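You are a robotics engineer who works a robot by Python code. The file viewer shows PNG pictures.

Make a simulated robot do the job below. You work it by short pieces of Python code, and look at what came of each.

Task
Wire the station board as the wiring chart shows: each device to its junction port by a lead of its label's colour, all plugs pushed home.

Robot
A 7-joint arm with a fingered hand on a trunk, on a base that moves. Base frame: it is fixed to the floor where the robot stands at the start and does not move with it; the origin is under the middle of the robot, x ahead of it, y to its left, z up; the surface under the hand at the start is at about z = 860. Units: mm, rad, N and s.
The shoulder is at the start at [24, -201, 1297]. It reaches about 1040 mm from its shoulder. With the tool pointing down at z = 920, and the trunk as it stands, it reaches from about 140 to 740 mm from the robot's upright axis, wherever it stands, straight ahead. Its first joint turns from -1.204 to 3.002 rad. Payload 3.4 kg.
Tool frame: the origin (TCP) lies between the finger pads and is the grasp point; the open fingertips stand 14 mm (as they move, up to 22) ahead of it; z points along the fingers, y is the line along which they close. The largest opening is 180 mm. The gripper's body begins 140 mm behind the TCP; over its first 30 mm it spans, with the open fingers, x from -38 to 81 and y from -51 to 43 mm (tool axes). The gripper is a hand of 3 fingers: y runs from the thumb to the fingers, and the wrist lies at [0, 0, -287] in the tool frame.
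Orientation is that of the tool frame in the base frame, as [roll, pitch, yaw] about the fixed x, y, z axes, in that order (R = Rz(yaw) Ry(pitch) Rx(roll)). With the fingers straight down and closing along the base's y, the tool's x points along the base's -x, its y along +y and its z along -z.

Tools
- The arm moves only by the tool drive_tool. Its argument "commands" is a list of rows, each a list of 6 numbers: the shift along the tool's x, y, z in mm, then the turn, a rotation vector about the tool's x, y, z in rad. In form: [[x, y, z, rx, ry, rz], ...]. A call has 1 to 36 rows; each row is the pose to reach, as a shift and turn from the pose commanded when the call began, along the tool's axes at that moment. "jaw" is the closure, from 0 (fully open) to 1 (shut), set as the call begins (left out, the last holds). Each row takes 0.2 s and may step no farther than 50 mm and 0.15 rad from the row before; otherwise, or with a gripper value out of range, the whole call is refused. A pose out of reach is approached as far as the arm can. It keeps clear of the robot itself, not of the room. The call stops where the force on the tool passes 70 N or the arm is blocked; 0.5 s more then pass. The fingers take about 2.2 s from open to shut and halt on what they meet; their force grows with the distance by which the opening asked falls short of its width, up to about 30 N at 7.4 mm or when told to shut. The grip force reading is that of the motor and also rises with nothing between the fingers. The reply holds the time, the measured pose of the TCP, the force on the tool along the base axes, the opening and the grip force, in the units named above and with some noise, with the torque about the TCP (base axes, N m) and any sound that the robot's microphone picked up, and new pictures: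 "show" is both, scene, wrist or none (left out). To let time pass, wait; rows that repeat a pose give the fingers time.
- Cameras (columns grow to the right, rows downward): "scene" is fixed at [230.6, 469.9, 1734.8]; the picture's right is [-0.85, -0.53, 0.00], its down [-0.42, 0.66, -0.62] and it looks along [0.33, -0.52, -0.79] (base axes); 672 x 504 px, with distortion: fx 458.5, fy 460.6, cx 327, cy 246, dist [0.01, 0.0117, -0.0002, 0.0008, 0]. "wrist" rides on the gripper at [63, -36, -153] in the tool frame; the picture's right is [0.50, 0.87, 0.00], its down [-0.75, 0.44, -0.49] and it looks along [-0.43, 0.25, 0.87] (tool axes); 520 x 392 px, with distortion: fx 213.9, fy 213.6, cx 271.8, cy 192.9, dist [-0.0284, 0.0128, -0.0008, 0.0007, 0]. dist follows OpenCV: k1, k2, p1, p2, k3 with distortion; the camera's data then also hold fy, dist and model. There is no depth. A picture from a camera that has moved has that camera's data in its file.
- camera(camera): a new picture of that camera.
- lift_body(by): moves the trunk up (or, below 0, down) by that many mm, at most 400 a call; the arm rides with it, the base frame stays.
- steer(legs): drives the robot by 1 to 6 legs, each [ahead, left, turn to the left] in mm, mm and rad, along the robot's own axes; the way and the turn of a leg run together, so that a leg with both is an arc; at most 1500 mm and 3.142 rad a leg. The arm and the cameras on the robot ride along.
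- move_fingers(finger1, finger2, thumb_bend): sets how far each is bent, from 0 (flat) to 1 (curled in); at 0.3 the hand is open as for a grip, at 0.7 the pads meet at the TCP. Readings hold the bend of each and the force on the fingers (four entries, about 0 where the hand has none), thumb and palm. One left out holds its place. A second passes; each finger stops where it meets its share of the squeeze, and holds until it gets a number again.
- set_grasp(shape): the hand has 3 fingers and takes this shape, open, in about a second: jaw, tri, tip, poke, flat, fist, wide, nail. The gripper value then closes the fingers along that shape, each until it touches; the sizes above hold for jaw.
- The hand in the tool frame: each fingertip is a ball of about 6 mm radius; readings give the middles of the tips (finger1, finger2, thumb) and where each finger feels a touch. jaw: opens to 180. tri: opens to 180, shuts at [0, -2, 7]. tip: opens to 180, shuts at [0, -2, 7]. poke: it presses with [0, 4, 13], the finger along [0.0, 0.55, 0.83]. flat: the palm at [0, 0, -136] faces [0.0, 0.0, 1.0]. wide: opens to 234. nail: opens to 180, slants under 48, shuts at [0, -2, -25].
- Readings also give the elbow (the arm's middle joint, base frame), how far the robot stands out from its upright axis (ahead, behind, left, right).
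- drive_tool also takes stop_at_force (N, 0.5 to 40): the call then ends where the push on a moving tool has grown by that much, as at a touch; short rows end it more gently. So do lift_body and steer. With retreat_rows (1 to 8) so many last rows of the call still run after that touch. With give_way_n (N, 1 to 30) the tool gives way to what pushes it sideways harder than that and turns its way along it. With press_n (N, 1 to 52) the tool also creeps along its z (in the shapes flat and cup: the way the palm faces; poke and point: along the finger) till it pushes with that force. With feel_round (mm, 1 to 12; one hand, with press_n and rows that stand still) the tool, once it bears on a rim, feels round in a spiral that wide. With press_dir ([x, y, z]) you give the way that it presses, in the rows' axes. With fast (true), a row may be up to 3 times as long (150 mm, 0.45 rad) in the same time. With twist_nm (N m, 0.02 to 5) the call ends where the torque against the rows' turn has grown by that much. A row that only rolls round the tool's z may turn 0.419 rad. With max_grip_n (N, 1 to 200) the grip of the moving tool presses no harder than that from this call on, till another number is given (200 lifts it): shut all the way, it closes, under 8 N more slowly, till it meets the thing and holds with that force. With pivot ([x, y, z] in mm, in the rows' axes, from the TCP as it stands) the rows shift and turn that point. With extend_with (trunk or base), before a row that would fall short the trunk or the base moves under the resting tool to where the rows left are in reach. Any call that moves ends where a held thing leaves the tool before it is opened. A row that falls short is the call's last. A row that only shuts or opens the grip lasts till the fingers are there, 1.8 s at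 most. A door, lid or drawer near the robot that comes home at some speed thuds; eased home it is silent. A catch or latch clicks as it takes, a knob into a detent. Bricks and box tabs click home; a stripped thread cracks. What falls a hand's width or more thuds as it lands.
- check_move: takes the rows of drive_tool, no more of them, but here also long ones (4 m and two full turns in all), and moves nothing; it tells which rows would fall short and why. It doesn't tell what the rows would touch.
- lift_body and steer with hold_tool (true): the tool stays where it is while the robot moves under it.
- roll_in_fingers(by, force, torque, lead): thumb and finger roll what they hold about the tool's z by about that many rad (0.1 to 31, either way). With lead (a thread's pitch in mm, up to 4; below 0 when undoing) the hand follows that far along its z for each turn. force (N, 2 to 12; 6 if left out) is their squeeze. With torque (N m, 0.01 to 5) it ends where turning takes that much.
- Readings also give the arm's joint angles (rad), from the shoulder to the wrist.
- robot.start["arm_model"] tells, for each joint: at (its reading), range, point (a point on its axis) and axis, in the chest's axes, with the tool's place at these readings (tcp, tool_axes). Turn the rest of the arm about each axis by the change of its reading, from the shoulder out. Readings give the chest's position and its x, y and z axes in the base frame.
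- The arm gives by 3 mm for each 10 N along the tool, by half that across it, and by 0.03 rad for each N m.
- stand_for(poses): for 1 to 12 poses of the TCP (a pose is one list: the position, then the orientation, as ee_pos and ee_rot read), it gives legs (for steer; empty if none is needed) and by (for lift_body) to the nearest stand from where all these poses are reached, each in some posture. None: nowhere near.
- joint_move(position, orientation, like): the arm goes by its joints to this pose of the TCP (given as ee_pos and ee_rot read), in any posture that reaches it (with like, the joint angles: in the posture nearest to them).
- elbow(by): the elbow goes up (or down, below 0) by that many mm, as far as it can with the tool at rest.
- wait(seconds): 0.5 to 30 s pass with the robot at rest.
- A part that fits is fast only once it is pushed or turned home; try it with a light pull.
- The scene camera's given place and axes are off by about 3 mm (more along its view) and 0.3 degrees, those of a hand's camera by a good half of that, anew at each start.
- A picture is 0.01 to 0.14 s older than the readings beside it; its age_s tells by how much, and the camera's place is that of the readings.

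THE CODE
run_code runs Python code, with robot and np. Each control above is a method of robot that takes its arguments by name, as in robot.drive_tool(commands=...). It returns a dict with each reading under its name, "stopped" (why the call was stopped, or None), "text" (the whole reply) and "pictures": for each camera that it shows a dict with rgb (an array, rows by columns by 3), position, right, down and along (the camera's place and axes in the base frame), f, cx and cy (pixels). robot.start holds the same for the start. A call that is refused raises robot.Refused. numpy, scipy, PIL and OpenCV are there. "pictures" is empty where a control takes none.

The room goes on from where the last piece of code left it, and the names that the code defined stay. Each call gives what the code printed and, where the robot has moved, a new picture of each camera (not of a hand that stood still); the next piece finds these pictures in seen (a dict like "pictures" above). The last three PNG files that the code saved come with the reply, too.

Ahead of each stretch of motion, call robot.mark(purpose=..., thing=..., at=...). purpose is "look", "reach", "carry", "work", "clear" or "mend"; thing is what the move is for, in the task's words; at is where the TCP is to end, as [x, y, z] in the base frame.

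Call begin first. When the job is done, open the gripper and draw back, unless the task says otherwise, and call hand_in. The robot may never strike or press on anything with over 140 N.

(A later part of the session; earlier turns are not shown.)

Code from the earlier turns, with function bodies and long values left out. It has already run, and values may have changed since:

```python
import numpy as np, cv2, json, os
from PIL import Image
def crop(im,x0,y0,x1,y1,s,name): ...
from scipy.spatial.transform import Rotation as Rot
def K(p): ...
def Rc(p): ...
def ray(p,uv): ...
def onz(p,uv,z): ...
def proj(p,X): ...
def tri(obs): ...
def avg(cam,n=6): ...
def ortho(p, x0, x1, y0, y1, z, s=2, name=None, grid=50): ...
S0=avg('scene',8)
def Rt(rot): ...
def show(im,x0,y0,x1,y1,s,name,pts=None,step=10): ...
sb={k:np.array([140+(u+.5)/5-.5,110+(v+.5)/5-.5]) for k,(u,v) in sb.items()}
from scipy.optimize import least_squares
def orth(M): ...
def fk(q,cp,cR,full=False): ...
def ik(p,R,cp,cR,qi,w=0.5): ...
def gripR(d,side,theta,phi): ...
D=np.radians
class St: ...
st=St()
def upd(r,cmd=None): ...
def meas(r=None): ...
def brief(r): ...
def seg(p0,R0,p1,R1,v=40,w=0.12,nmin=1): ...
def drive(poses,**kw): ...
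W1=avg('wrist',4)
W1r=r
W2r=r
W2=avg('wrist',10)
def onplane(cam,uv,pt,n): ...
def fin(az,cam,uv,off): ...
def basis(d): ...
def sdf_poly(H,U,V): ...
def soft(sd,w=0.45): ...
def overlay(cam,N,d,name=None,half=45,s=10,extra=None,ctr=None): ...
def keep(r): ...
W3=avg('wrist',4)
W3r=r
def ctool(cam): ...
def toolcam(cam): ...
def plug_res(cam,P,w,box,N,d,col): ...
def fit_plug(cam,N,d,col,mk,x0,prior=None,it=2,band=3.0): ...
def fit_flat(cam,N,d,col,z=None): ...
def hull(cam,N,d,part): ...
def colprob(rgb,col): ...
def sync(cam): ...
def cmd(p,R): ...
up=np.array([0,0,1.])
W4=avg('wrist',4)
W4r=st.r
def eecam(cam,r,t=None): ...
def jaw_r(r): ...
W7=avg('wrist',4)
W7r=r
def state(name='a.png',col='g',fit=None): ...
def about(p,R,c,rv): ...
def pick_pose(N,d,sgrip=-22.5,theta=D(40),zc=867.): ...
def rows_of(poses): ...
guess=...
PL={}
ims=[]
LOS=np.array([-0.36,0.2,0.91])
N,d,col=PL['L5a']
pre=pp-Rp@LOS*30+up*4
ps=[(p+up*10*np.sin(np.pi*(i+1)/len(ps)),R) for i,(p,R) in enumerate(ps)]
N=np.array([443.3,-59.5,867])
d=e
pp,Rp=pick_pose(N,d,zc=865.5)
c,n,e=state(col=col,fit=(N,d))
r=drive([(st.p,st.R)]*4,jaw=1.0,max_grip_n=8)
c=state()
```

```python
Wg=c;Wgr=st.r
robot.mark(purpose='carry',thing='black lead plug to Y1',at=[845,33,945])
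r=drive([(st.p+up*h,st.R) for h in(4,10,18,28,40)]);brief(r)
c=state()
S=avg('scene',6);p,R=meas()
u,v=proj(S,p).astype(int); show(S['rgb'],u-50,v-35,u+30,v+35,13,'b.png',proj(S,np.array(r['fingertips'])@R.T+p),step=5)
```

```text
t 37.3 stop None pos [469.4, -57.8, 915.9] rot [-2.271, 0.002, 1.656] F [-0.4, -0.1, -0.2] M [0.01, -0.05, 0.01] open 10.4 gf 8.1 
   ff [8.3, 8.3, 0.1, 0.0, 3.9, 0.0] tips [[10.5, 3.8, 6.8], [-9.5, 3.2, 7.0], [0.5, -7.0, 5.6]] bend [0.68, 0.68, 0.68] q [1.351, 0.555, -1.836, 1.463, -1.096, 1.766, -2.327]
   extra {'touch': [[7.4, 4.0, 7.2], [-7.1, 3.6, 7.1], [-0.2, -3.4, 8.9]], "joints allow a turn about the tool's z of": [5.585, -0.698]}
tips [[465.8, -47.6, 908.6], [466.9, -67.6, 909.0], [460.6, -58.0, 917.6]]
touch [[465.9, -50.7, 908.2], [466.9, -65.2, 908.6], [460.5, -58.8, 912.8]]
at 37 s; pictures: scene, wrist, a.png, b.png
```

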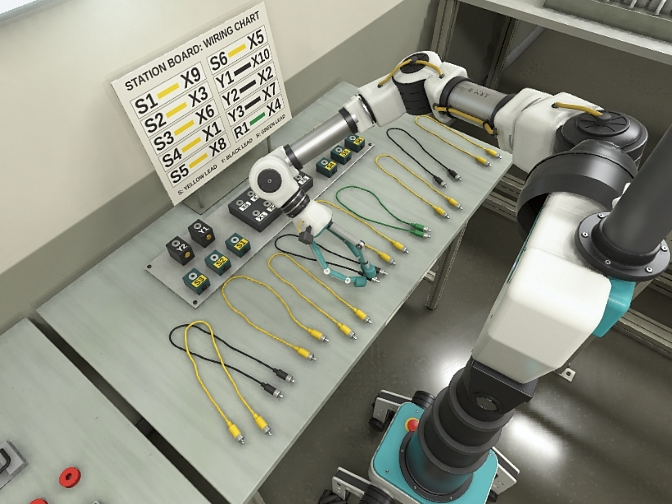

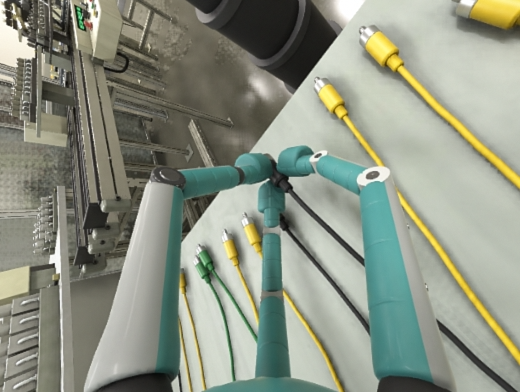

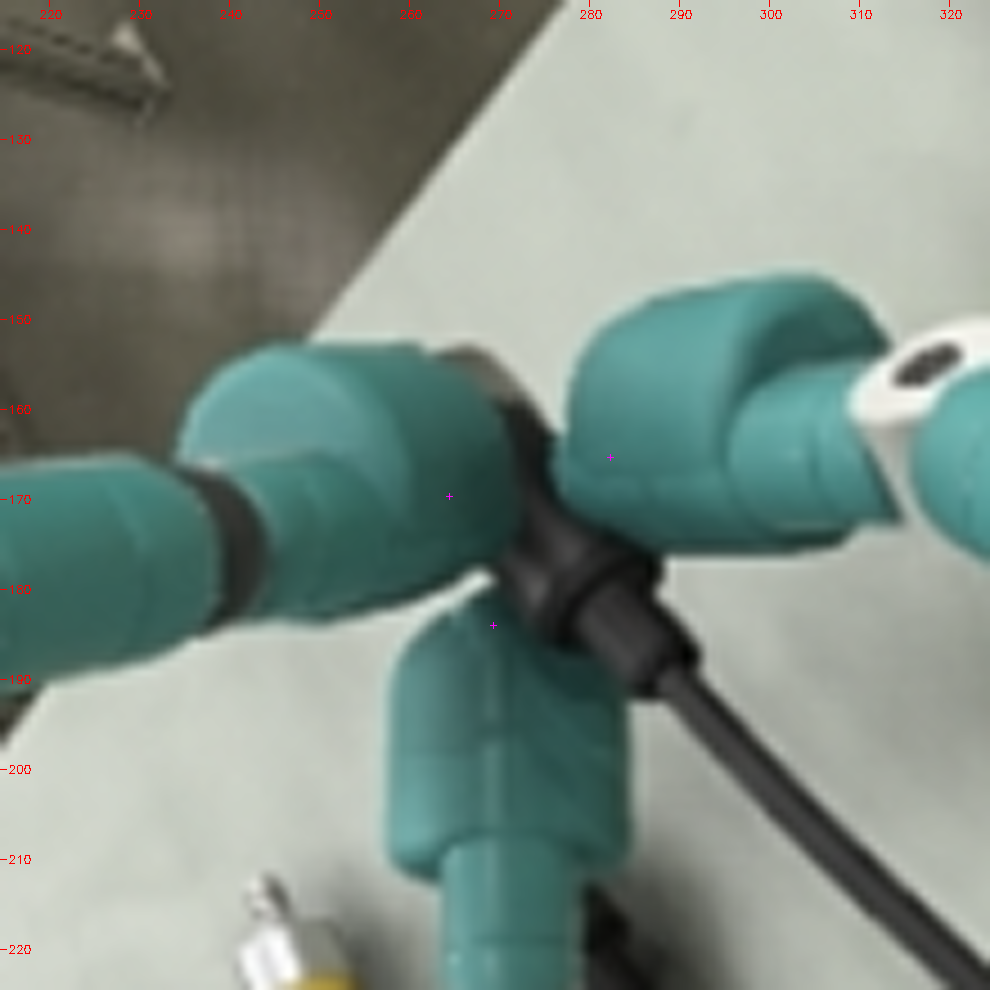

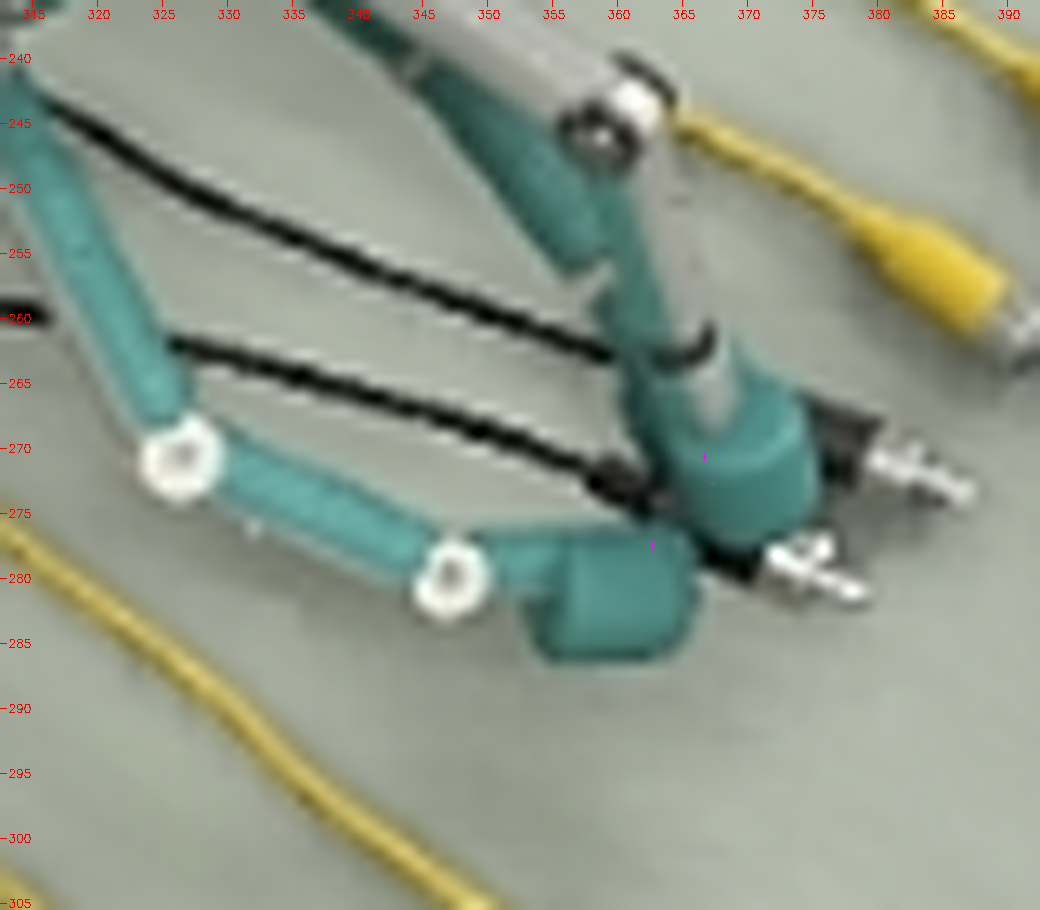

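```python
from scipy.ndimage import map_coordinates, gaussian_filter
DIM=dict(rb=6.9,rn=6.8,rr=4.0,rp=2.3,sn=-8.,sb=-30.,sr=-40.,sp=9.)
def parts(Dm): return [(0,Dm['sp'],Dm['rp']),(Dm['sn'],0,Dm['rn']),(Dm['sb'],Dm['sn'],Dm['rb']),(Dm['sr'],Dm['sb'],Dm['rr']),(Dm['sr']-25,Dm['sr'],2.1)]
def hits(o,X,N,d,Dm):
    """is the sight line from o to each X blocked by the plug itself"""
    V=X-o;L=np.linalg.norm(V,axis=1);V=V/L[:,None]
    t=L[:,None]-np.arange(1.2,45,0.6)[None,:]
    P=o+V[:,None,:]*t[...,None]-N;s=P@d;rr=np.linalg.norm(P-s[...,None]*d,axis=-1)
    b=np.zeros(len(X),bool)
    for s0,s1,r_ in parts(Dm): b|=((s>s0+.1)&(s<s1-.1)&(rr<r_-.15)).any(1)
    return b
def contour(cam,N,d,Dm,pin=True):
    """samples as (kind,key_s,key_r,frac or angle)"""
    o=np.array(cam['position']);v=o-N;a=v-(v@d)*d;h=np.linalg.norm(a);a/=h;b=np.cross(d,a);out=[]
    for k0,k1,kr,n in(('sb','sn','rb',14),('sr','sb','rr',6),('sn',None,'rn',5))+(((None,'sp','rp',5),) if pin else()):
        for f in (np.arange(n)+.5)/n:
            for sg in(1,-1): out.append((0,k0,k1,kr,f,sg*np.arccos(Dm[kr]/h)))
    for ks,kr,n in(('sb','rb',36),('sr','rr',22),('sn','rb',36),(None,'rn',36)):
        for an in np.arange(n)*2*np.pi/n: out.append((1,ks,ks,kr,0,an))
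    return out
def cpts(cam,N,d,Dm,C):
    o=np.array(cam['position']);v=o-N;a=v-(v@d)*d;a/=np.linalg.norm(a);b=np.cross(d,a)
    g=lambda k:0. if k is None else Dm[k]
    s=np.array([g(c[1])+(g(c[2])-g(c[1]))*c[4] for c in C]);r_=np.array([Dm[c[3]] for c in C]);an=np.array([c[5] for c in C]);kind=np.array([c[0] for c in C])
    rad=np.outer(np.cos(an),a)+np.outer(np.sin(an),b)
    X=N+np.outer(s,d)+rad*r_[:,None]
    T=np.where(kind[:,None]==0,d[None,:],np.cross(d,rad))
    return X,T,s
def prep(cam):
    lab=cv2.cvtColor(cam['rgb'].astype(np.float32)/255,cv2.COLOR_RGB2Lab)
    f=cam['rgb'].astype(float);m=f.mean(-1)
    teal=((f[...,2]-f[...,0])/(m+10)>0.25)&((f[...,1]-f[...,2])/(m+10)<0.2)&(m>25)
    teal=cv2.morphologyEx(teal.astype(np.uint8),cv2.MORPH_OPEN,np.ones((3,3),np.uint8))
    from scipy.ndimage import spline_filter
    return [spline_filter(lab[...,i].astype(float)) for i in range(3)],cv2.distanceTransform(1-teal,cv2.DIST_L2,5)
TS=np.arange(-3,3.01,0.2)
def edges(cam,pr,N,d,Dm,sig,pin=True,tealgap=2.0):
    C=contour(cam,N,d,Dm,pin);X,T,s=cpts(cam,N,d,Dm,C)
    uv=proj(cam,X);t=proj(cam,X+T*.1)-uv;t/=np.linalg.norm(t,axis=1,keepdims=True)+1e-9;nn=np.c_[-t[:,1],t[:,0]]
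    ok=~hits(np.array(cam['position']),X,N,d,Dm)&(map_coordinates(pr[1],[uv[:,1],uv[:,0]],order=1)>tealgap)
    P=uv[:,None,:]+nn[:,None,:]*TS[None,:,None]
    I=np.stack([map_coordinates(ch,[P[...,1],P[...,0]],order=3,prefilter=False,mode='nearest') for ch in pr[0]],-1)
    I[...,0]=25*np.log(np.maximum(I[...,0],0)+12);I[...,1:]*=0.35
    g=np.linalg.norm(np.gradient(I,0.2,axis=1),axis=-1)
    pk=(g[:,1:-1]>=g[:,:-2])&(g[:,1:-1]>=g[:,2:])
    sc=np.where(pk,g[:,1:-1]*np.exp(-TS[1:-1]**2/2/sig**2),0);j=sc.argmax(1)+1;ii=np.arange(len(j))
    den=g[ii,j-1]-2*g[ii,j]+g[ii,j+1];tt=TS[j]+0.2*np.clip(0.5*(g[ii,j-1]-g[ii,j+1])/np.where(den<-1e-9,den,-1e-9),-1,1)
    w=np.clip((sc.max(1)-1.0)/5,0,1)*ok
    k=w>0
    return [c for c,q in zip(C,k) if q],(uv+nn*tt[:,None])[k],nn[k],w[k]
def eres(cam,N,d,Dm,E):
    X,_,_=cpts(cam,N,d,Dm,E[0]);return ((proj(cam,X)-E[1])*E[2]).sum(1)*np.sqrt(E[3])
def efit(cam,mk,x0,prior=None,sigs=(1.6,1.2,0.9,0.7,0.7),pin=True,pr=None):
    pr=pr or prep(cam);x=np.array(x0,float)
    for sg in sigs:
        E=edges(cam,pr,*mk(x),DIM,sg,pin)
        s=least_squares(lambda x:np.r_[eres(cam,*mk(x),DIM,E),prior(x) if prior else []],x,loss='soft_l1',f_scale=0.3);x=s.x
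    return mk(x),x,E,np.sqrt(np.mean(eres(cam,*mk(x),DIM,E)**2))
def mkflat(N,d,z=867.):
    a0=np.arctan2(d[1],d[0]);C=N-d*20
    def mk(x):
        e=np.array([np.cos(a0+x[2]/20),np.sin(a0+x[2]/20),0]);return np.array([C[0]+x[0],C[1]+x[1],z])+e*20,e
    return mk
def eshow(cam,N,d,E=None,half=30,s=14,extra=None,ctr=None):
    c=proj(cam,N-d*16) if ctr is None else ctr;H,W=cam['rgb'].shape[:2]
    x0=int(np.clip(c[0]-half,0,W-2*half));y0=int(np.clip(c[1]-half,0,H-2*half))
    im=show(cam['rgb'],x0,y0,x0+2*half,y0+2*half,s,None,extra)
    for part in parts(DIM)[:4]:
        h=(hull(cam,N,d,part)-[x0,y0]+.5)*s-.5
        cv2.polylines(im,[np.round(h*16).astype(np.int32)],True,(255,0,0),1,cv2.LINE_AA,4)
    if E is not None:
        for q,w in zip(E[1],E[3]): cv2.circle(im,tuple(int(round(v)) for v in (q-[x0,y0]+.5)*s-.5),2,(0,int(80+175*w),255),-1)
    return im
Wl=c;Wlr=st.r
cal=[(eecam(W4,W4r),'L8a'),(eecam(W4,W4r),'L8b'),(eecam(W3,W3r),'L8a'),(eecam(W7,W7r),'L8a'),(eecam(W7,W7r),'L8b'),(Wg,'L4b'),(Wg,'L4a'),(Wl,'L4b'),(Wl,'L4a'),(eecam(W2,W2r),'L8a')]
fits=[]
for cam,k in cal:
    n,e,_=fit_flat(cam,*PL[k]);mk=mkflat(n,e);pr=prep(cam);(n,e),x,E,rms=efit(cam,mk,[0,0,0],pr=pr);fits.append([cam,mk,x,pr,E])
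keys=list(DIM);keys.remove('sp')
for it in range(3):
    for f in fits: f[4]=edges(f[0],f[3],*f[1](f[2]),DIM,0.8)
    def F(y):
        Dm=dict(DIM);Dm.update(zip(keys,y[:len(keys)]));xs=y[len(keys):].reshape(-1,3)
        return np.concatenate([eres(f[0],*f[1](x),Dm,f[4]) for f,x in zip(fits,xs)])
    s=least_squares(F,np.r_[[DIM[k] for k in keys],np.ravel([f[2] for f in fits])],loss='soft_l1',f_scale=0.3)
    DIM.update(zip(keys,map(float,s.x[:len(keys)])))
    for f,x in zip(fits,s.x[len(keys):].reshape(-1,3)):f[2]=x
    print({k:round(v,2) for k,v in DIM.items()},np.sqrt(np.mean(s.fun**2)))
ims=[eshow(f[0],*f[1](f[2]),f[4],half=30,s=8) for f in fits]
Image.fromarray(np.vstack([np.hstack([ims[i] for i in(0,1,3)]),np.hstack([ims[i] for i in(5,6,8)])])).save('a.png')
```

```text
{'rb': 6.85, 'rn': 6.74, 'rr': 3.93, 'rp': 2.23, 'sn': -8.8, 'sb': -30.49, 'sr': -40.8, 'sp': 9.0} 0.27798703187299867
{'rb': 6.85, 'rn': 6.7, 'rr': 3.9, 'rp': 2.19, 'sn': -9.01, 'sb': -30.61, 'sr': -41.13, 'sp': 9.0} 0.27403104958235286
{'rb': 6.85, 'rn': 6.67, 'rr': 3.88, 'rp': 2.17, 'sn': -9.08, 'sb': -30.64, 'sr': -41.3, 'sp': 9.0} 0.2748379243655015
at 37 s; pictures: a.png
```

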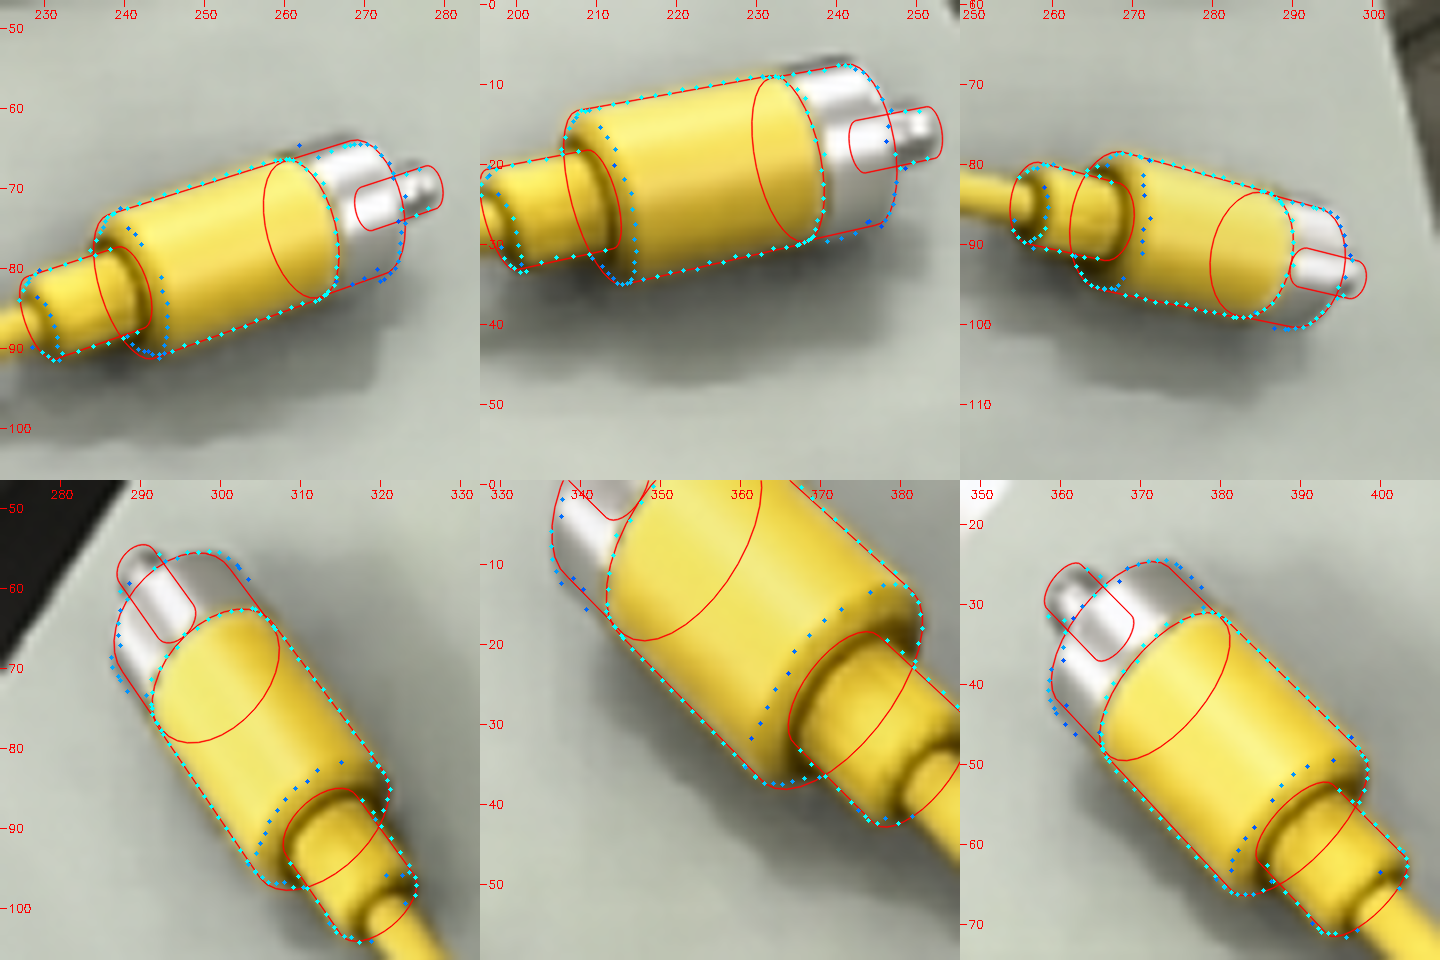

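```python
DIM.update(rb=6.85,rn=6.8,rr=3.9,rp=2.2,sn=-9.,sb=-30.8,sr=-41.,sp=8.5)
NUT=(-9,0,6.8);BODY=(-30.8,-9,6.9);REL=(-41,-30.8,3.9);PIN=(0,8.5,2.2)
def contour(cam,N,d,Dm,pin=True):
    o=np.array(cam['position']);v=o-N;a=v-(v@d)*d;h=np.linalg.norm(a);out=[];behind=v@d<-20
    for k0,k1,kr,n in(('sb','sn','rb',14),('sr','sb','rr',6),('sn',None,'rn',5))+(((None,'sp','rp',5),) if pin else()):
        for f in (np.arange(n)+.5)/n:
            for sg in(1,-1): out.append((0,k0,k1,kr,f,sg*np.arccos(Dm[kr]/h)))
    for ks,kr,n in(('sb','rb',36),('sr','rr',22),('sn','rb',36),(None,'rn',36)):
        for an in np.arange(n)*2*np.pi/n:
            if behind and ks in('sb','sr') and np.cos(an)>0.2: continue
            out.append((1,ks,ks,kr,0,an))
    return out
def mkhand(Nt,dt):
    dt=dt/np.linalg.norm(dt);ex=np.array([1.,0,0]);ex=ex-(ex@dt)*dt;ex/=np.linalg.norm(ex);en=np.cross(dt,ex);C=Nt-dt*22
    def mk(x):
        e=dt+ex*x[3]/30+en*x[4]/30;e/=np.linalg.norm(e);return C+ex*x[0]+en*x[1]+dt*x[2]+e*22,e
    return mk
def inhand(cam,Nt,dt,sp=(0.8,0.8,0.8,2.5,2.5),sigs=(1.8,1.4,1.0,0.8,0.7)):
    tc=toolcam(cam);mk=mkhand(Nt,dt)
    (n,e),x,E,rms=efit(tc,mk,np.zeros(5),prior=lambda x:0.45*x/np.array(sp),sigs=sigs,pin=False)
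    print('in hand: N',n,'d',e.round(3),'theta %.1f side %.1f'%(np.degrees(np.arctan2(-e[1],e[2])),np.degrees(np.arcsin(e[0]))),'tip',n+e*DIM['sp'],'x',x,'rms %.2f n=%d'%(rms,len(E[0])))
    return n,e,eshow(tc,n,e,E)
p,R=meas(Wgr)
(n,e),x,E,rms=efit(Wg,mkflat(N,d),[0,0,0],pin=False);print(n,e,rms)
Nt,dt=R.T@(n-p),R.T@e;print('on table',Nt,dt,Nt+dt*8.5)
im0=eshow(Wg,n,e,E)
n1,e1,im1=inhand(Wg,Nt,dt)
n2,e2,im2=inhand(Wl,Nt,dt)
p,R=meas(Wlr)
Sl=S
im3=eshow(S,p+R@n2,R@e2,None,half=21,s=20)
Image.fromarray(np.vstack([np.hstack([im0,im1]),np.hstack([im2,im3])])).save('a.png')
```

```text
[440.13 -59.74 867.  ] [-1.   -0.08  0.  ] 0.34491540297024287
on table [ -0.6  -10.96  26.84] [-0.   -0.64  0.77] [ -0.6  -16.41  33.36]
in hand: N [ -0.54 -11.23  26.8 ] d [ 0.01 -0.65  0.76] theta 40.8 side 0.3 tip [ -0.5  -16.78  33.24] x [-0.06  0.11  0.14  0.16 -0.47] rms 0.33 n=35
in hand: N [-0.63 -8.03 28.97] d [-0.   -0.55  0.83] theta 33.4 side -0.1 tip [ -0.64 -12.7   36.07] x [-0.01  1.11 -0.1  -0.03  3.44] rms 0.36 n=37
at 37 s; pictures: a.png
```

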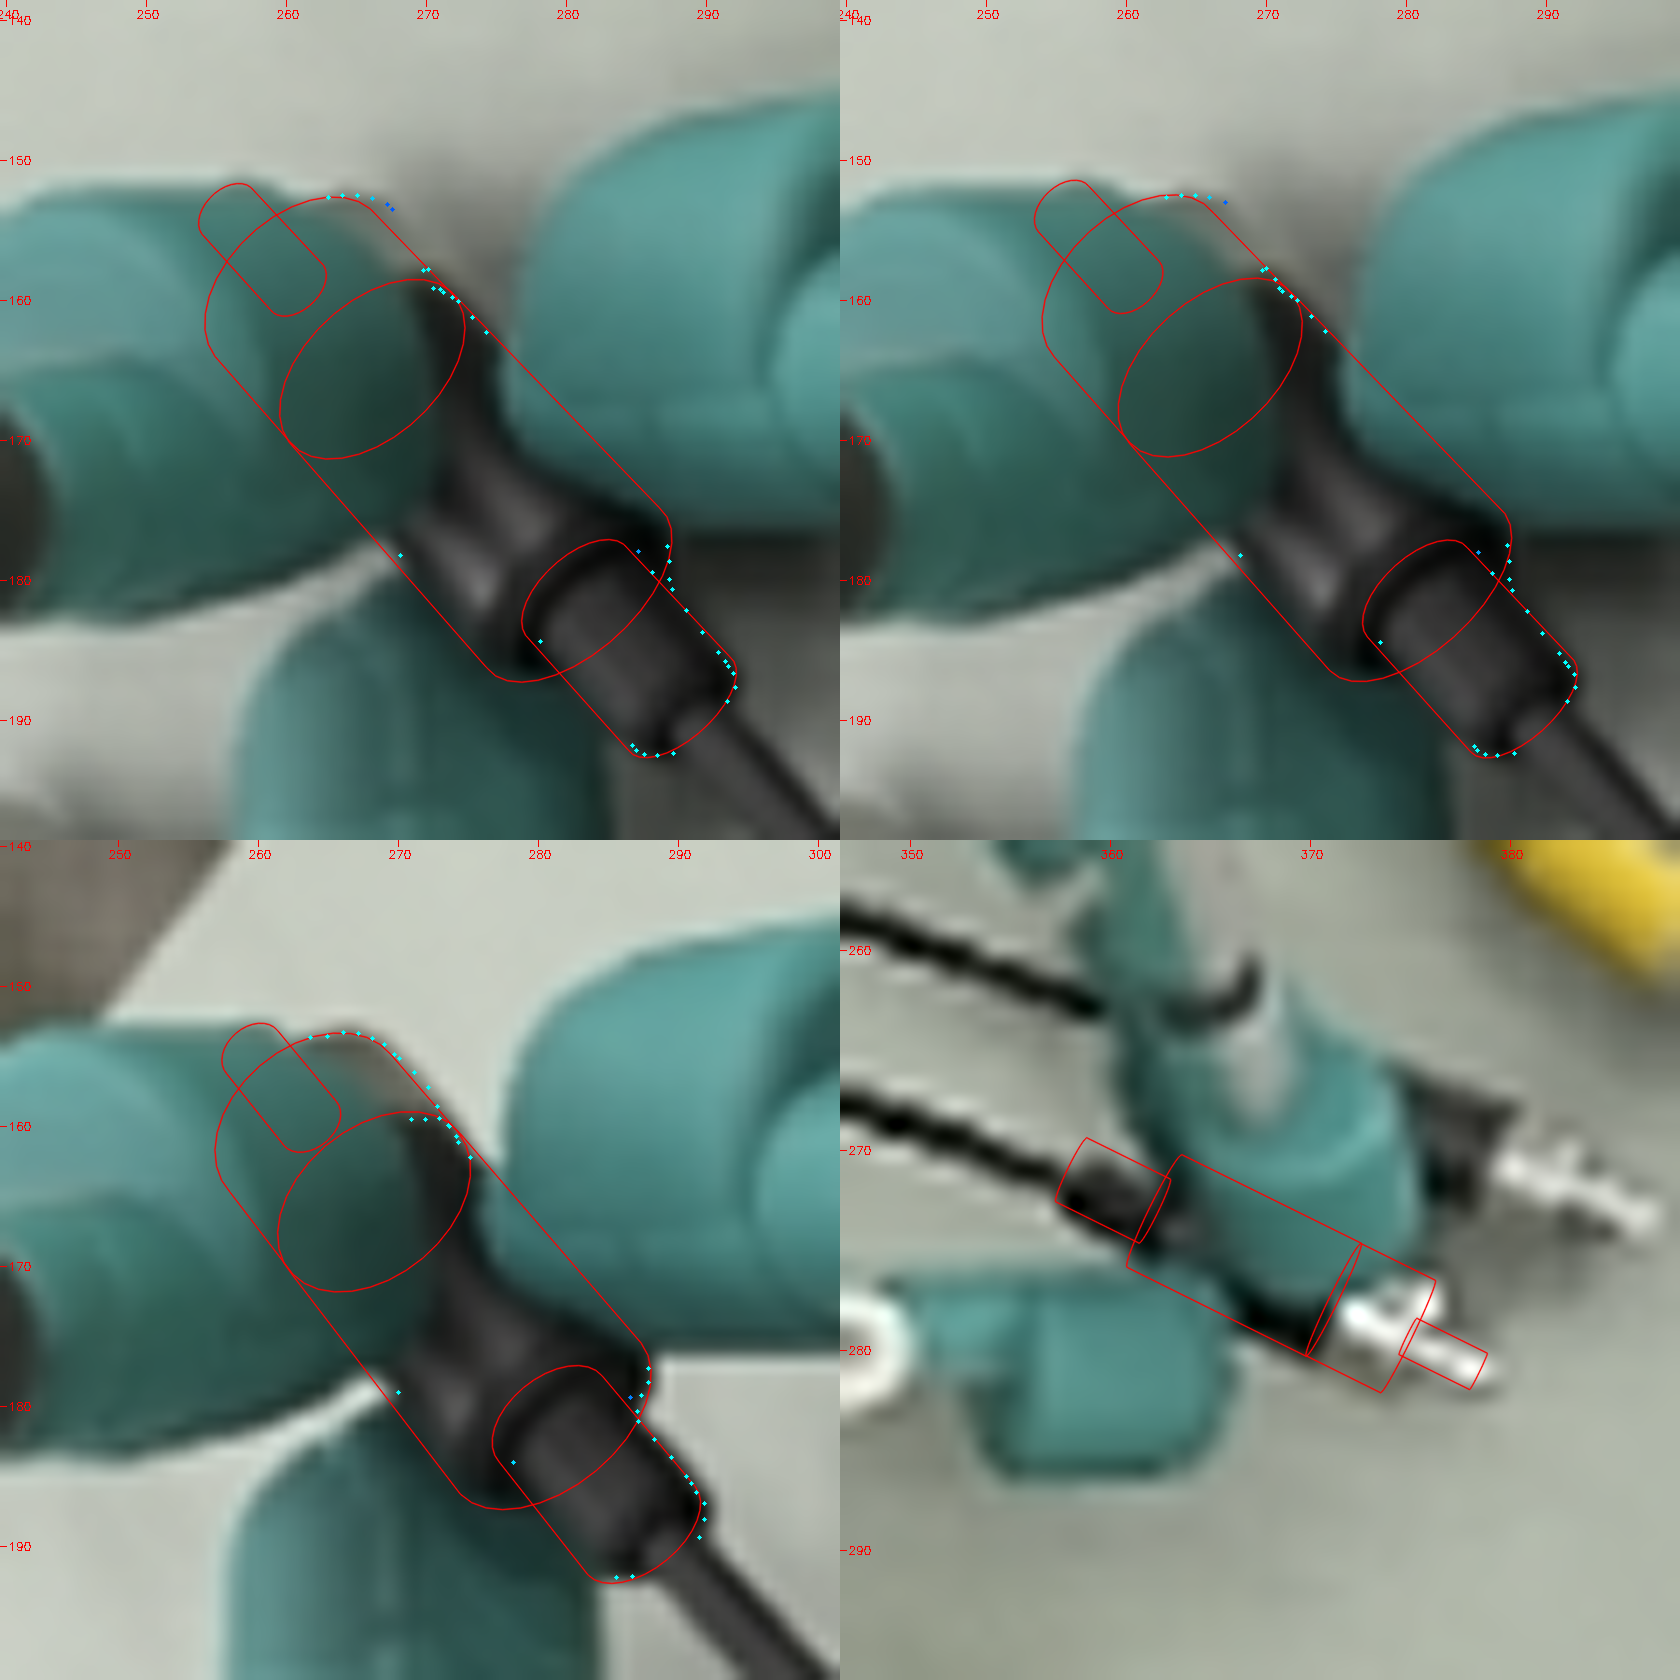

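```python
def edges(cam,pr,N,d,Dm,sig,pin=True,tealgap=1.8):
    C=contour(cam,N,d,Dm,pin);X,T,s=cpts(cam,N,d,Dm,C)
    uv=proj(cam,X);t=proj(cam,X+T*.1)-uv;t/=np.linalg.norm(t,axis=1,keepdims=True)+1e-9;nn=np.c_[-t[:,1],t[:,0]]
    ok=~hits(np.array(cam['position']),X,N,d,Dm)&(map_coordinates(pr[1],[uv[:,1],uv[:,0]],order=1)>tealgap)
    P=uv[:,None,:]+nn[:,None,:]*TS[None,:,None]
    I=np.stack([map_coordinates(ch,[P[...,1],P[...,0]],order=3,prefilter=False,mode='nearest') for ch in pr[0]],-1)
    I[...,1:]*=0.6
    g=np.linalg.norm(np.gradient(I,0.2,axis=1),axis=-1)
    pk=(g[:,1:-1]>=g[:,:-2])&(g[:,1:-1]>=g[:,2:])
    sc=np.where(pk,g[:,1:-1]*np.exp(-TS[1:-1]**2/2/sig**2),0);j=sc.argmax(1)+1;ii=np.arange(len(j))
    den=g[ii,j-1]-2*g[ii,j]+g[ii,j+1];tt=TS[j]+0.2*np.clip(0.5*(g[ii,j-1]-g[ii,j+1])/np.where(den<-1e-9,den,-1e-9),-1,1)
    w=np.clip((sc.max(1)-2.0)/9,0,1)*ok
    k=w>0
    return [c for c,q in zip(C,k) if q],(uv+nn*tt[:,None])[k],nn[k],w[k]
for it in range(4):
    for f in fits: f[4]=edges(f[0],f[3],*f[1](f[2]),DIM,0.8)
    s=least_squares(F,np.r_[[DIM[k] for k in keys],np.ravel([f[2] for f in fits])],loss='soft_l1',f_scale=0.3)
    DIM.update(zip(keys,map(float,s.x[:len(keys)])))
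    for f,x in zip(fits,s.x[len(keys):].reshape(-1,3)):f[2]=x
print({k:round(v,2) for k,v in DIM.items()},np.sqrt(np.mean(s.fun**2)))
DIM['sp']=9.
p,R=meas(Wgr)
(n,e),x,E,rms=efit(Wg,mkflat(N,d),[0,0,0],pin=False);print(n,e,rms)
Nt,dt=R.T@(n-p),R.T@e;print('on table',Nt,dt,Nt+dt*9)
n1,e1,im1=inhand(Wg,Nt,dt)
n2,e2,im2=inhand(Wl,Nt,dt)
Image.fromarray(np.hstack([im1,im2])).save('a.png')
SOCK={'S6':(730.8,-457.6,896.6),'S5':(737.5,-391.8,896.6),'S4':(743.8,-327.8,896.6),'R1':(824.2,-435,911.3),'Y3':(828.6,-368.7,911.3),'S1':(778.6,11.9,896.6),'S2':(786,77,896.6),'S3':(791.6,141.3,896.6),'Y1':(872.4,33.3,911.3),'Y2':(878.5,99.1,911.3)}
for k in sb:
    if k[0]=='X':SOCK[k]=onz(S0,sb[k],898.3)
SOCK={k:np.array(v,float) for k,v in SOCK.items()};print(SOCK)
```

```text
{'rb': 6.84, 'rn': 6.72, 'rr': 3.83, 'rp': 2.16, 'sn': -9.28, 'sb': -30.34, 'sr': -41.16, 'sp': 8.5} 0.2988419550097988
[440.29 -59.27 867.  ] [-1.   -0.07  0.  ] 0.29129185325750145
on table [ -0.15 -10.84  26.69] [ 0.01 -0.64  0.77] [ -0.07 -16.61  33.59]
in hand: N [ -0.15 -11.    26.65] d [ 0.01 -0.65  0.76] theta 40.5 side 0.7 tip [ -0.04 -16.84  33.5 ] x [-0.06  0.07  0.08  0.08 -0.3 ] rms 0.30 n=39
in hand: N [-0.1  -8.11 28.44] d [ 0.01 -0.57  0.82] theta 34.5 side 0.3 tip [ -0.04 -13.21  35.85] x [ 0.13  1.16 -0.31 -0.1   2.81] rms 0.25 n=39
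{'S6': array([ 730.8, -457.6,  896.6]), 'S5': array([ 737.5, -391.8,  896.6]), 'S4': array([ 743.8, -327.8,  896.6]), 'R1': array([ 824.2, -435. ,  911.3]), 'Y3': array([ 828.6, -368.7,  911.3]), 'S1': array([778.6,  11.9, 896.6]), 'S2': array([786. ,  77. , 896.6]), 'S3': array([791.6, 141.3, 896.6]), 'Y1': array([872.4,  33.3, 911.3]), 'Y2': array([878.5,  99.1, 911.3]), 'X1': array([784.82, -79.53, 898.3 ]), 'X2': array([ 781.8 , -119.58,  898.3 ]), 'X3': array([ 777.42, -159.34,  898.3 ]), 'X4': array([ 773.33, -199.3 ,  898.3 ]), 'X5': array([ 769.55, -240.34,  898.3 ]), 'X6': array([841.49, -85.08, 898.3 ]), 'X7': array([ 837.69, -125.42,  898.3 ]), 'X8': array([ 833.73, -165.45,  898.3 ]), 'X9': array([ 829.63, -205.06,  898.3 ]), 'X10': array([ 825.83, -245.68,  898.3 ])}
at 37 s; pictures: a.png
```

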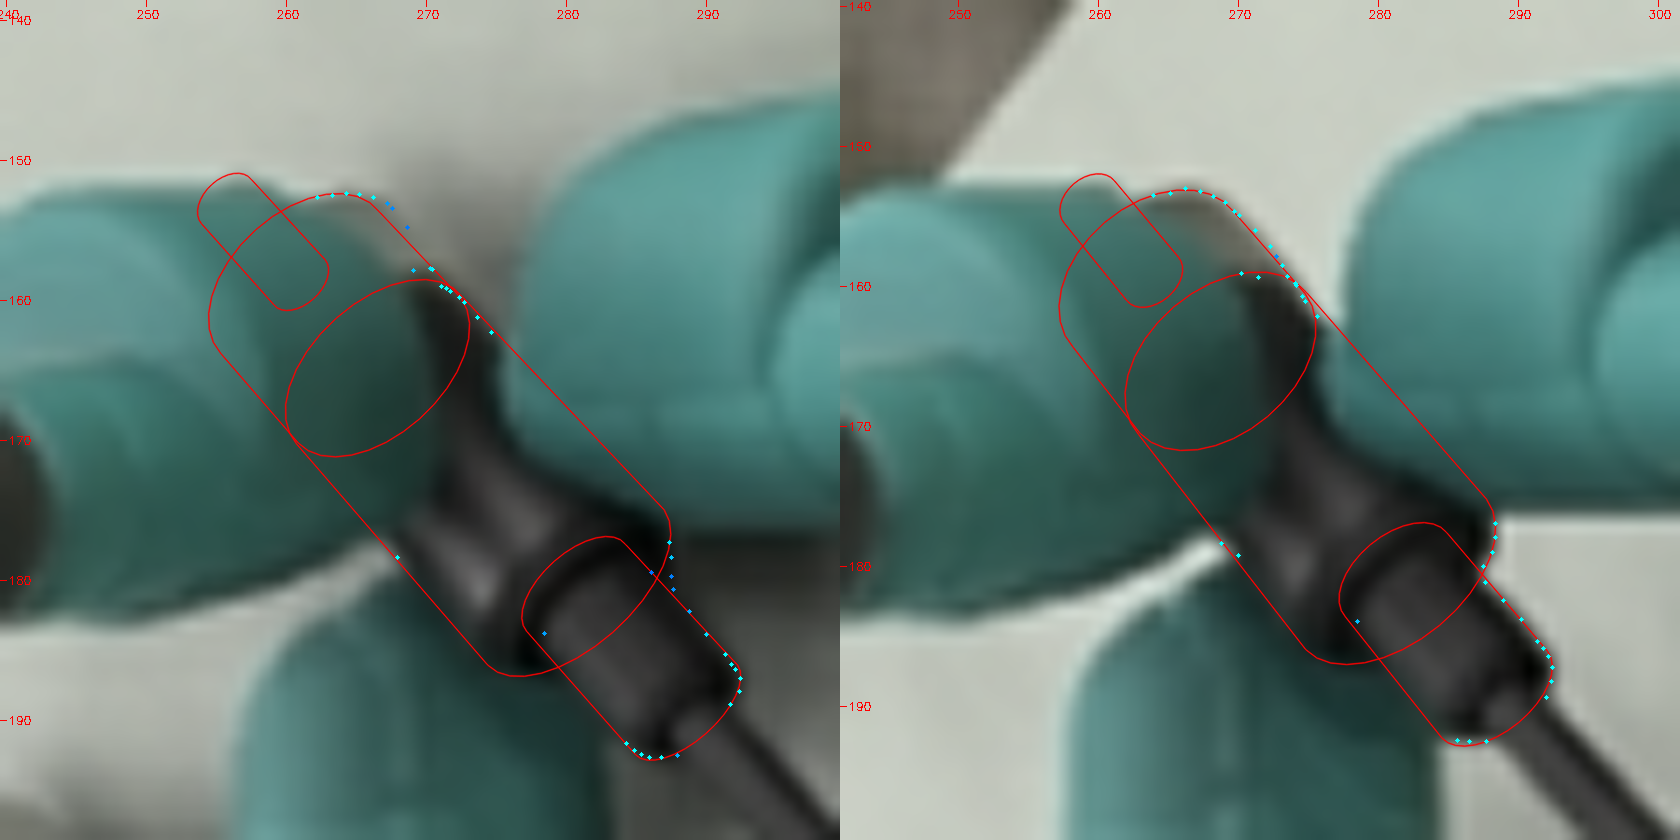

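```python
def ins_pose(tip,Nt,dt,az):
    """tool pose with the pin's tip at 'tip', pin straight down, the hand toward azimuth az (0 = toward the robot, + = to the left)"""
    h=np.array([-np.cos(az),np.sin(az),0]);s=np.array([0,0,-1.]);s=s-(s@dt)*dt;s/=np.linalg.norm(s)
    A=np.array([dt,s,np.cross(dt,s)]).T;B=np.array([-up,h,np.cross(-up,h)]).T;R=B@A.T
    return tip-R@(Nt+dt*DIM['sp']),R
def bez(P,s):
    P=[np.array(q,float) for q in P]
    while len(P)>1:P=[a*(1-s)+b*s for a,b in zip(P[:-1],P[1:])]
    return P[0]
def flow(P,R0,R1,v=38,w=0.125,r0=0.0,r1=1.0,ease=True):
    """Bezier path P; the turn runs over the part r0..r1 of it; rows evenly loaded, eased at both ends"""
    ss=np.linspace(0,1,401);pts=np.array([bez(P,s) for s in ss]);L=np.r_[0,np.cumsum(np.linalg.norm(np.diff(pts,axis=0),axis=1))]
    f=np.clip((L/max(L[-1],1e-6)-r0)/(r1-r0),0,1) if L[-1]>1e-3 else ss
    rv=Rot.from_matrix(R0.T@R1).as_rotvec();a=np.linalg.norm(rv)
    cost=np.r_[0,np.cumsum(np.maximum(np.diff(L)/v,np.diff(f)*a/w))]+ss*1e-6
    n=int(np.ceil(cost[-1]+(1.0 if ease else 0)));n=max(n,1)
    wts=np.ones(n)
    if ease and n>=3:wts[0]=wts[-1]=0.5
    tt=np.cumsum(wts)/wts.sum()*cost[-1];out=[]
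    for t in tt:
        s=np.interp(t,cost,ss);out.append((bez(P,s),R0@Rot.from_rotvec(rv*np.interp(s,ss,f)).as_matrix()))
    return out
Nt,dt=n2,e2
st.p,st.R=meas()
ph,Rh=ins_pose(SOCK['Y1']+up*14,Nt,dt,D(0))
ps=flow([st.p,st.p+[60,15,90],ph+[-90,-20,70],ph],st.R,Rh,r1=0.92)
print(len(ps),[int(p[2]) for p,R in ps]);print(robot.check_move(commands=rows_of(ps))['text'])
robot.mark(purpose='carry',thing='black lead plug to Y1',at=[float(v) for v in ph-up*23])
r=drive(ps);brief(r)
c=state();n2,e2,im2=inhand(c,Nt,dt)
S=avg('scene',8);p,R=meas()
im3=eshow(S,p+R@n2,R@e2,None,half=21,s=20,extra=[proj(S,SOCK['Y1'])])
Image.fromarray(np.hstack([im2,im3])).save('b.png')
show(c['rgb'],215,105,325,215,9,'a.png',[proj(c,SOCK['Y1'])])
```

```text
14 [928, 949, 965, 978, 987, 994, 999, 1001, 1001, 999, 994, 986, 972, 962]
every row is in reach
fingertips at the last pose, as now bent (base frame): [[868.0, 47.0, 958.0], [869.0, 26.0, 958.0], [859.0, 36.0, 952.0]]
t 40.7 stop None pos [860.4, 37.0, 961.8] rot [2.542, 0.007, 1.577] F [-0.2, 0.1, 0.8] M [-0.03, 0.01, -0.01] open 9.2 gf 8.0 
   ff [7.3, 6.9, 0.1, 0.1, 4.8, 0.1] tips [[10.3, 5.0, 7.0], [-11.2, 3.6, 7.4], [-0.7, -5.7, 5.4]] bend [0.68, 0.68, 0.69] q [1.637, 0.386, -1.805, 1.447, -2.079, 1.112, -1.906]
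   extra {'touch': [[6.7, 5.2, 6.9], [-7.1, 3.6, 7.2], [-0.3, -2.8, 7.8]], "joints allow a turn about the tool's z of": [5.585, -1.222]}
tips [[868.4, 47.3, 958.8], [867.6, 25.8, 957.8], [858.7, 36.2, 954.1]]
touch [[868.5, 43.7, 959.0], [867.5, 29.9, 957.9], [862.5, 36.7, 953.8]]
in hand: N [ 0.29 -8.11 27.52] d [ 0.04 -0.59  0.81] theta 36.2 side 2.5 tip [  0.68 -13.42  34.78] x [-0.43  0.12 -0.73  1.11 -0.87] rms 0.20 n=26
at 44 s; pictures: scene, wrist, b.png, a.png
```

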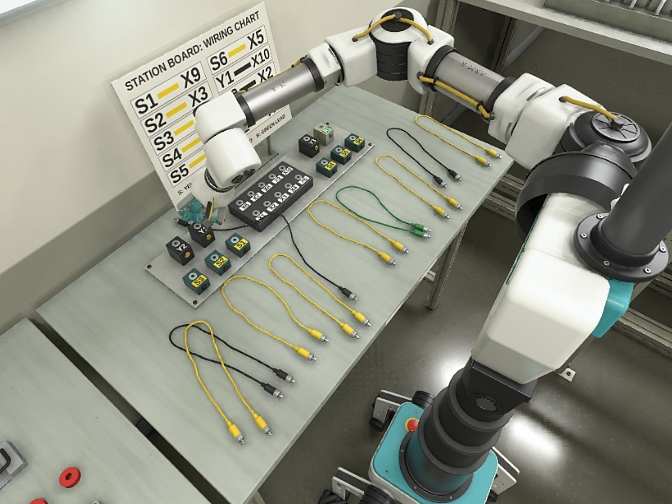

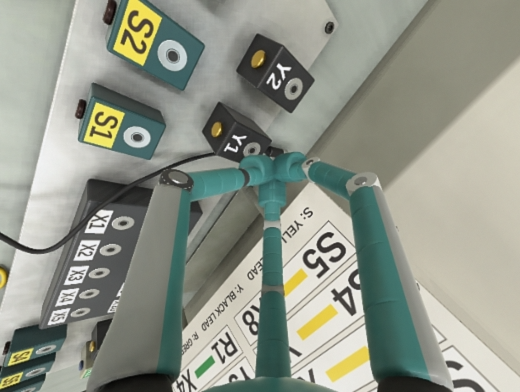

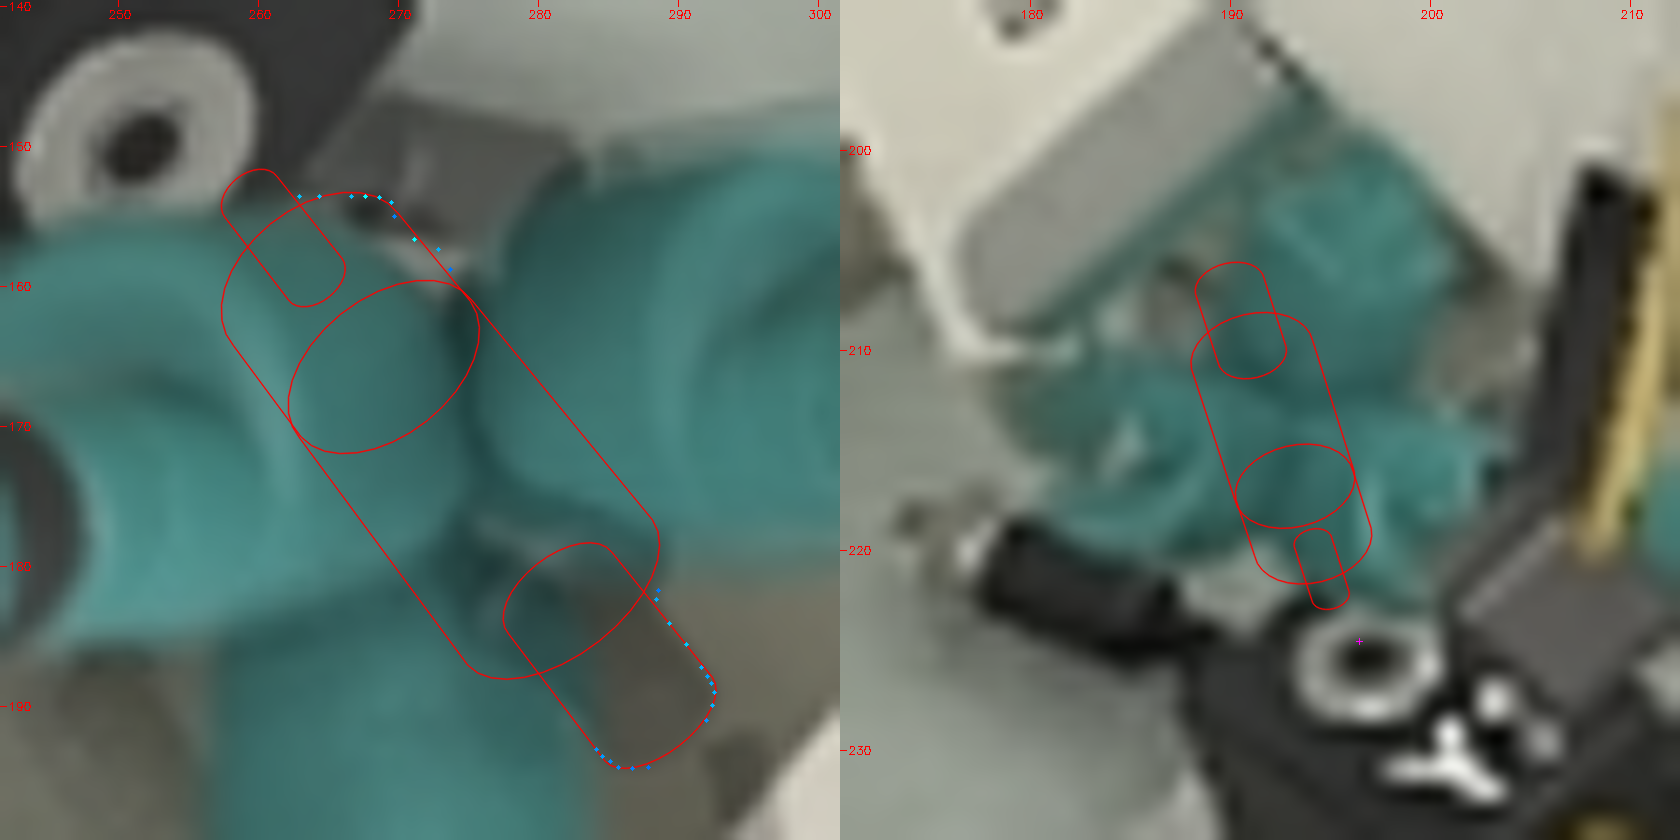

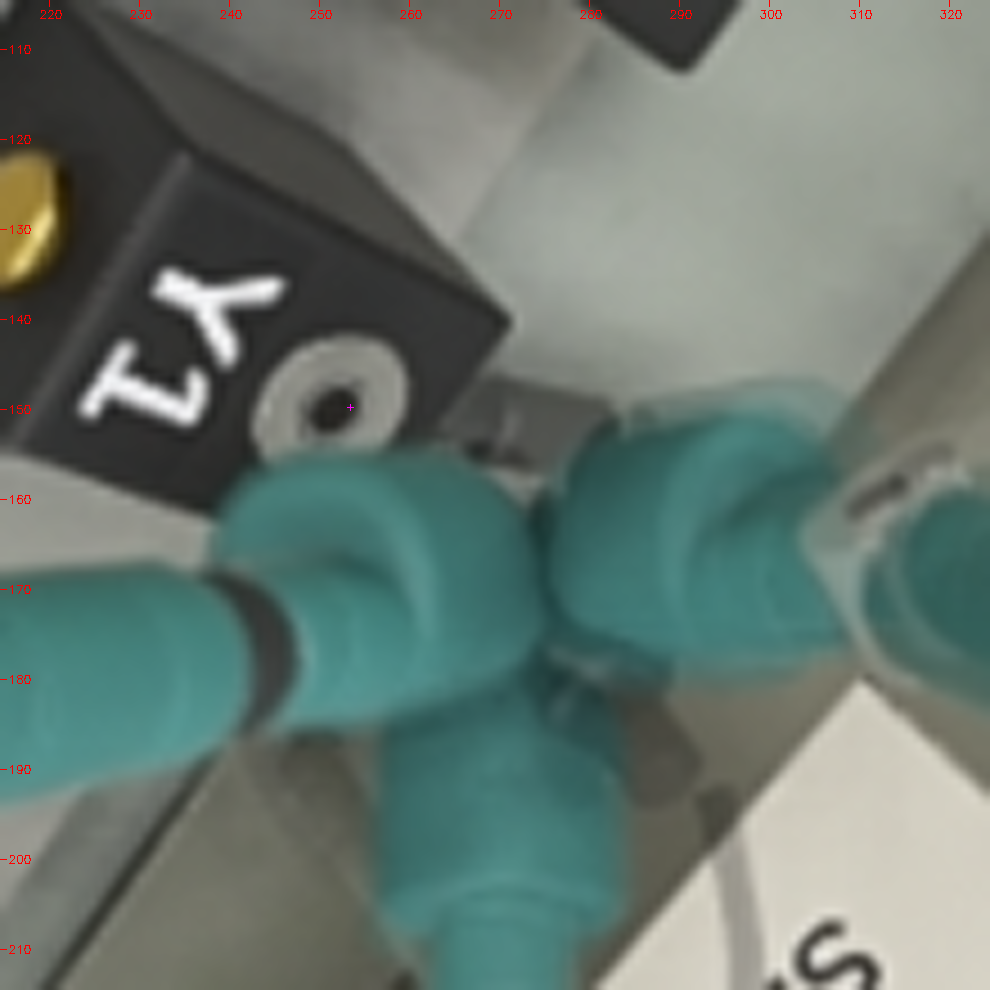

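```python
fs=sorted(f for f in os.listdir('pics') if f.endswith('.png'))
wr=[f for f in fs if 'wrist' in f][-6:];print(wr,[f for f in fs if 'scene' in f][-10:])
ims=[]
for f in wr:
    print(f,open('pics/'+f[:-4]+'.json').read()[:400])
    ims.append(show(np.array(Image.open('pics/'+f).convert('RGB')),235,130,315,210,6,None))
Image.fromarray(np.vstack([np.hstack(ims[:3]),np.hstack(ims[3:])])).save('a.png')
S=avg('scene',4);show(S['rgb'],150,170,380,320,6,'b.png')
W=avg('wrist',3);Image.fromarray(cv2.resize(W['rgb'],None,fx=3,fy=3,interpolation=cv2.INTER_CUBIC)).save('c.png')
```

```text
['163_wrist.png', '170_wrist.png', '173_wrist.png', '174_wrist.png', '175_wrist.png', '184_wrist.png'] ['170_scene.png', '176_scene.png', '177_scene.png', '178_scene.png', '179_scene.png', '180_scene.png', '181_scene.png', '182_scene.png', '183_scene.png', '184_scene.png']
163_wrist.png {"position": [555.9, 12.8, 1041.8], "right": [0.5138, 0.5435, -0.6638], "down": [0.7184, -0.6955, -0.0134], "along": [-0.4689, -0.47, -0.7478], "f": 213.9, "cx": 271.8, "cy": 192.9, "fy": 213.6, "dist": [-0.0284, 0.0128, -0.0008, 0.0007, 0], "model": "radial", "age_s": 0.021}
170_wrist.png {"position": [555.9, 12.8, 1041.8], "right": [0.5138, 0.5435, -0.6638], "down": [0.7184, -0.6955, -0.0134], "along": [-0.4689, -0.47, -0.7478], "f": 213.9, "cx": 271.8, "cy": 192.9, "fy": 213.6, "dist": [-0.0284, 0.0128, -0.0008, 0.0007, 0], "model": "radial", "age_s": 0.021}
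173_wrist.png {"position": [741.3, 98.2, 1069.1], "right": [0.7098, 0.5081, 0.4878], "down": [0.0855, -0.7496, 0.6564], "along": [0.6992, -0.4243, -0.5755], "f": 213.9, "cx": 271.8, "cy": 192.9, "fy": 213.6, "dist": [-0.0284, 0.0128, -0.0008, 0.0007, 0], "model": "radial", "age_s": 0.048}
174_wrist.png {"position": [741.2, 98.1, 1069.0], "right": [0.7096, 0.5082, 0.4881], "down": [0.0856, -0.7497, 0.6563], "along": [0.6994, -0.4239, -0.5755], "f": 213.9, "cx": 271.8, "cy": 192.9, "fy": 213.6, "dist": [-0.0284, 0.0128, -0.0008, 0.0007, 0], "model": "radial", "age_s": 0.017}
175_wrist.png {"position": [741.2, 98.2, 1069.0], "right": [0.7096, 0.5083, 0.488], "down": [0.0857, -0.7498, 0.6562], "along": [0.6994, -0.4238, -0.5756], "f": 213.9, "cx": 271.8, "cy": 192.9, "fy": 213.6, "dist": [-0.0284, 0.0128, -0.0008, 0.0007, 0], "model": "radial", "age_s": 0.033}
184_wrist.png {"position": [741.1, 98.1, 1069.1], "right": [0.7097, 0.5082, 0.488], "down": [0.0857, -0.7497, 0.6562], "along": [0.6993, -0.4239, -0.5756], "f": 213.9, "cx": 271.8, "cy": 192.9, "fy": 213.6, "dist": [-0.0284, 0.0128, -0.0008, 0.0007, 0], "model": "radial", "age_s": 0.031}
at 45 s; pictures: a.png, b.png, c.png
```

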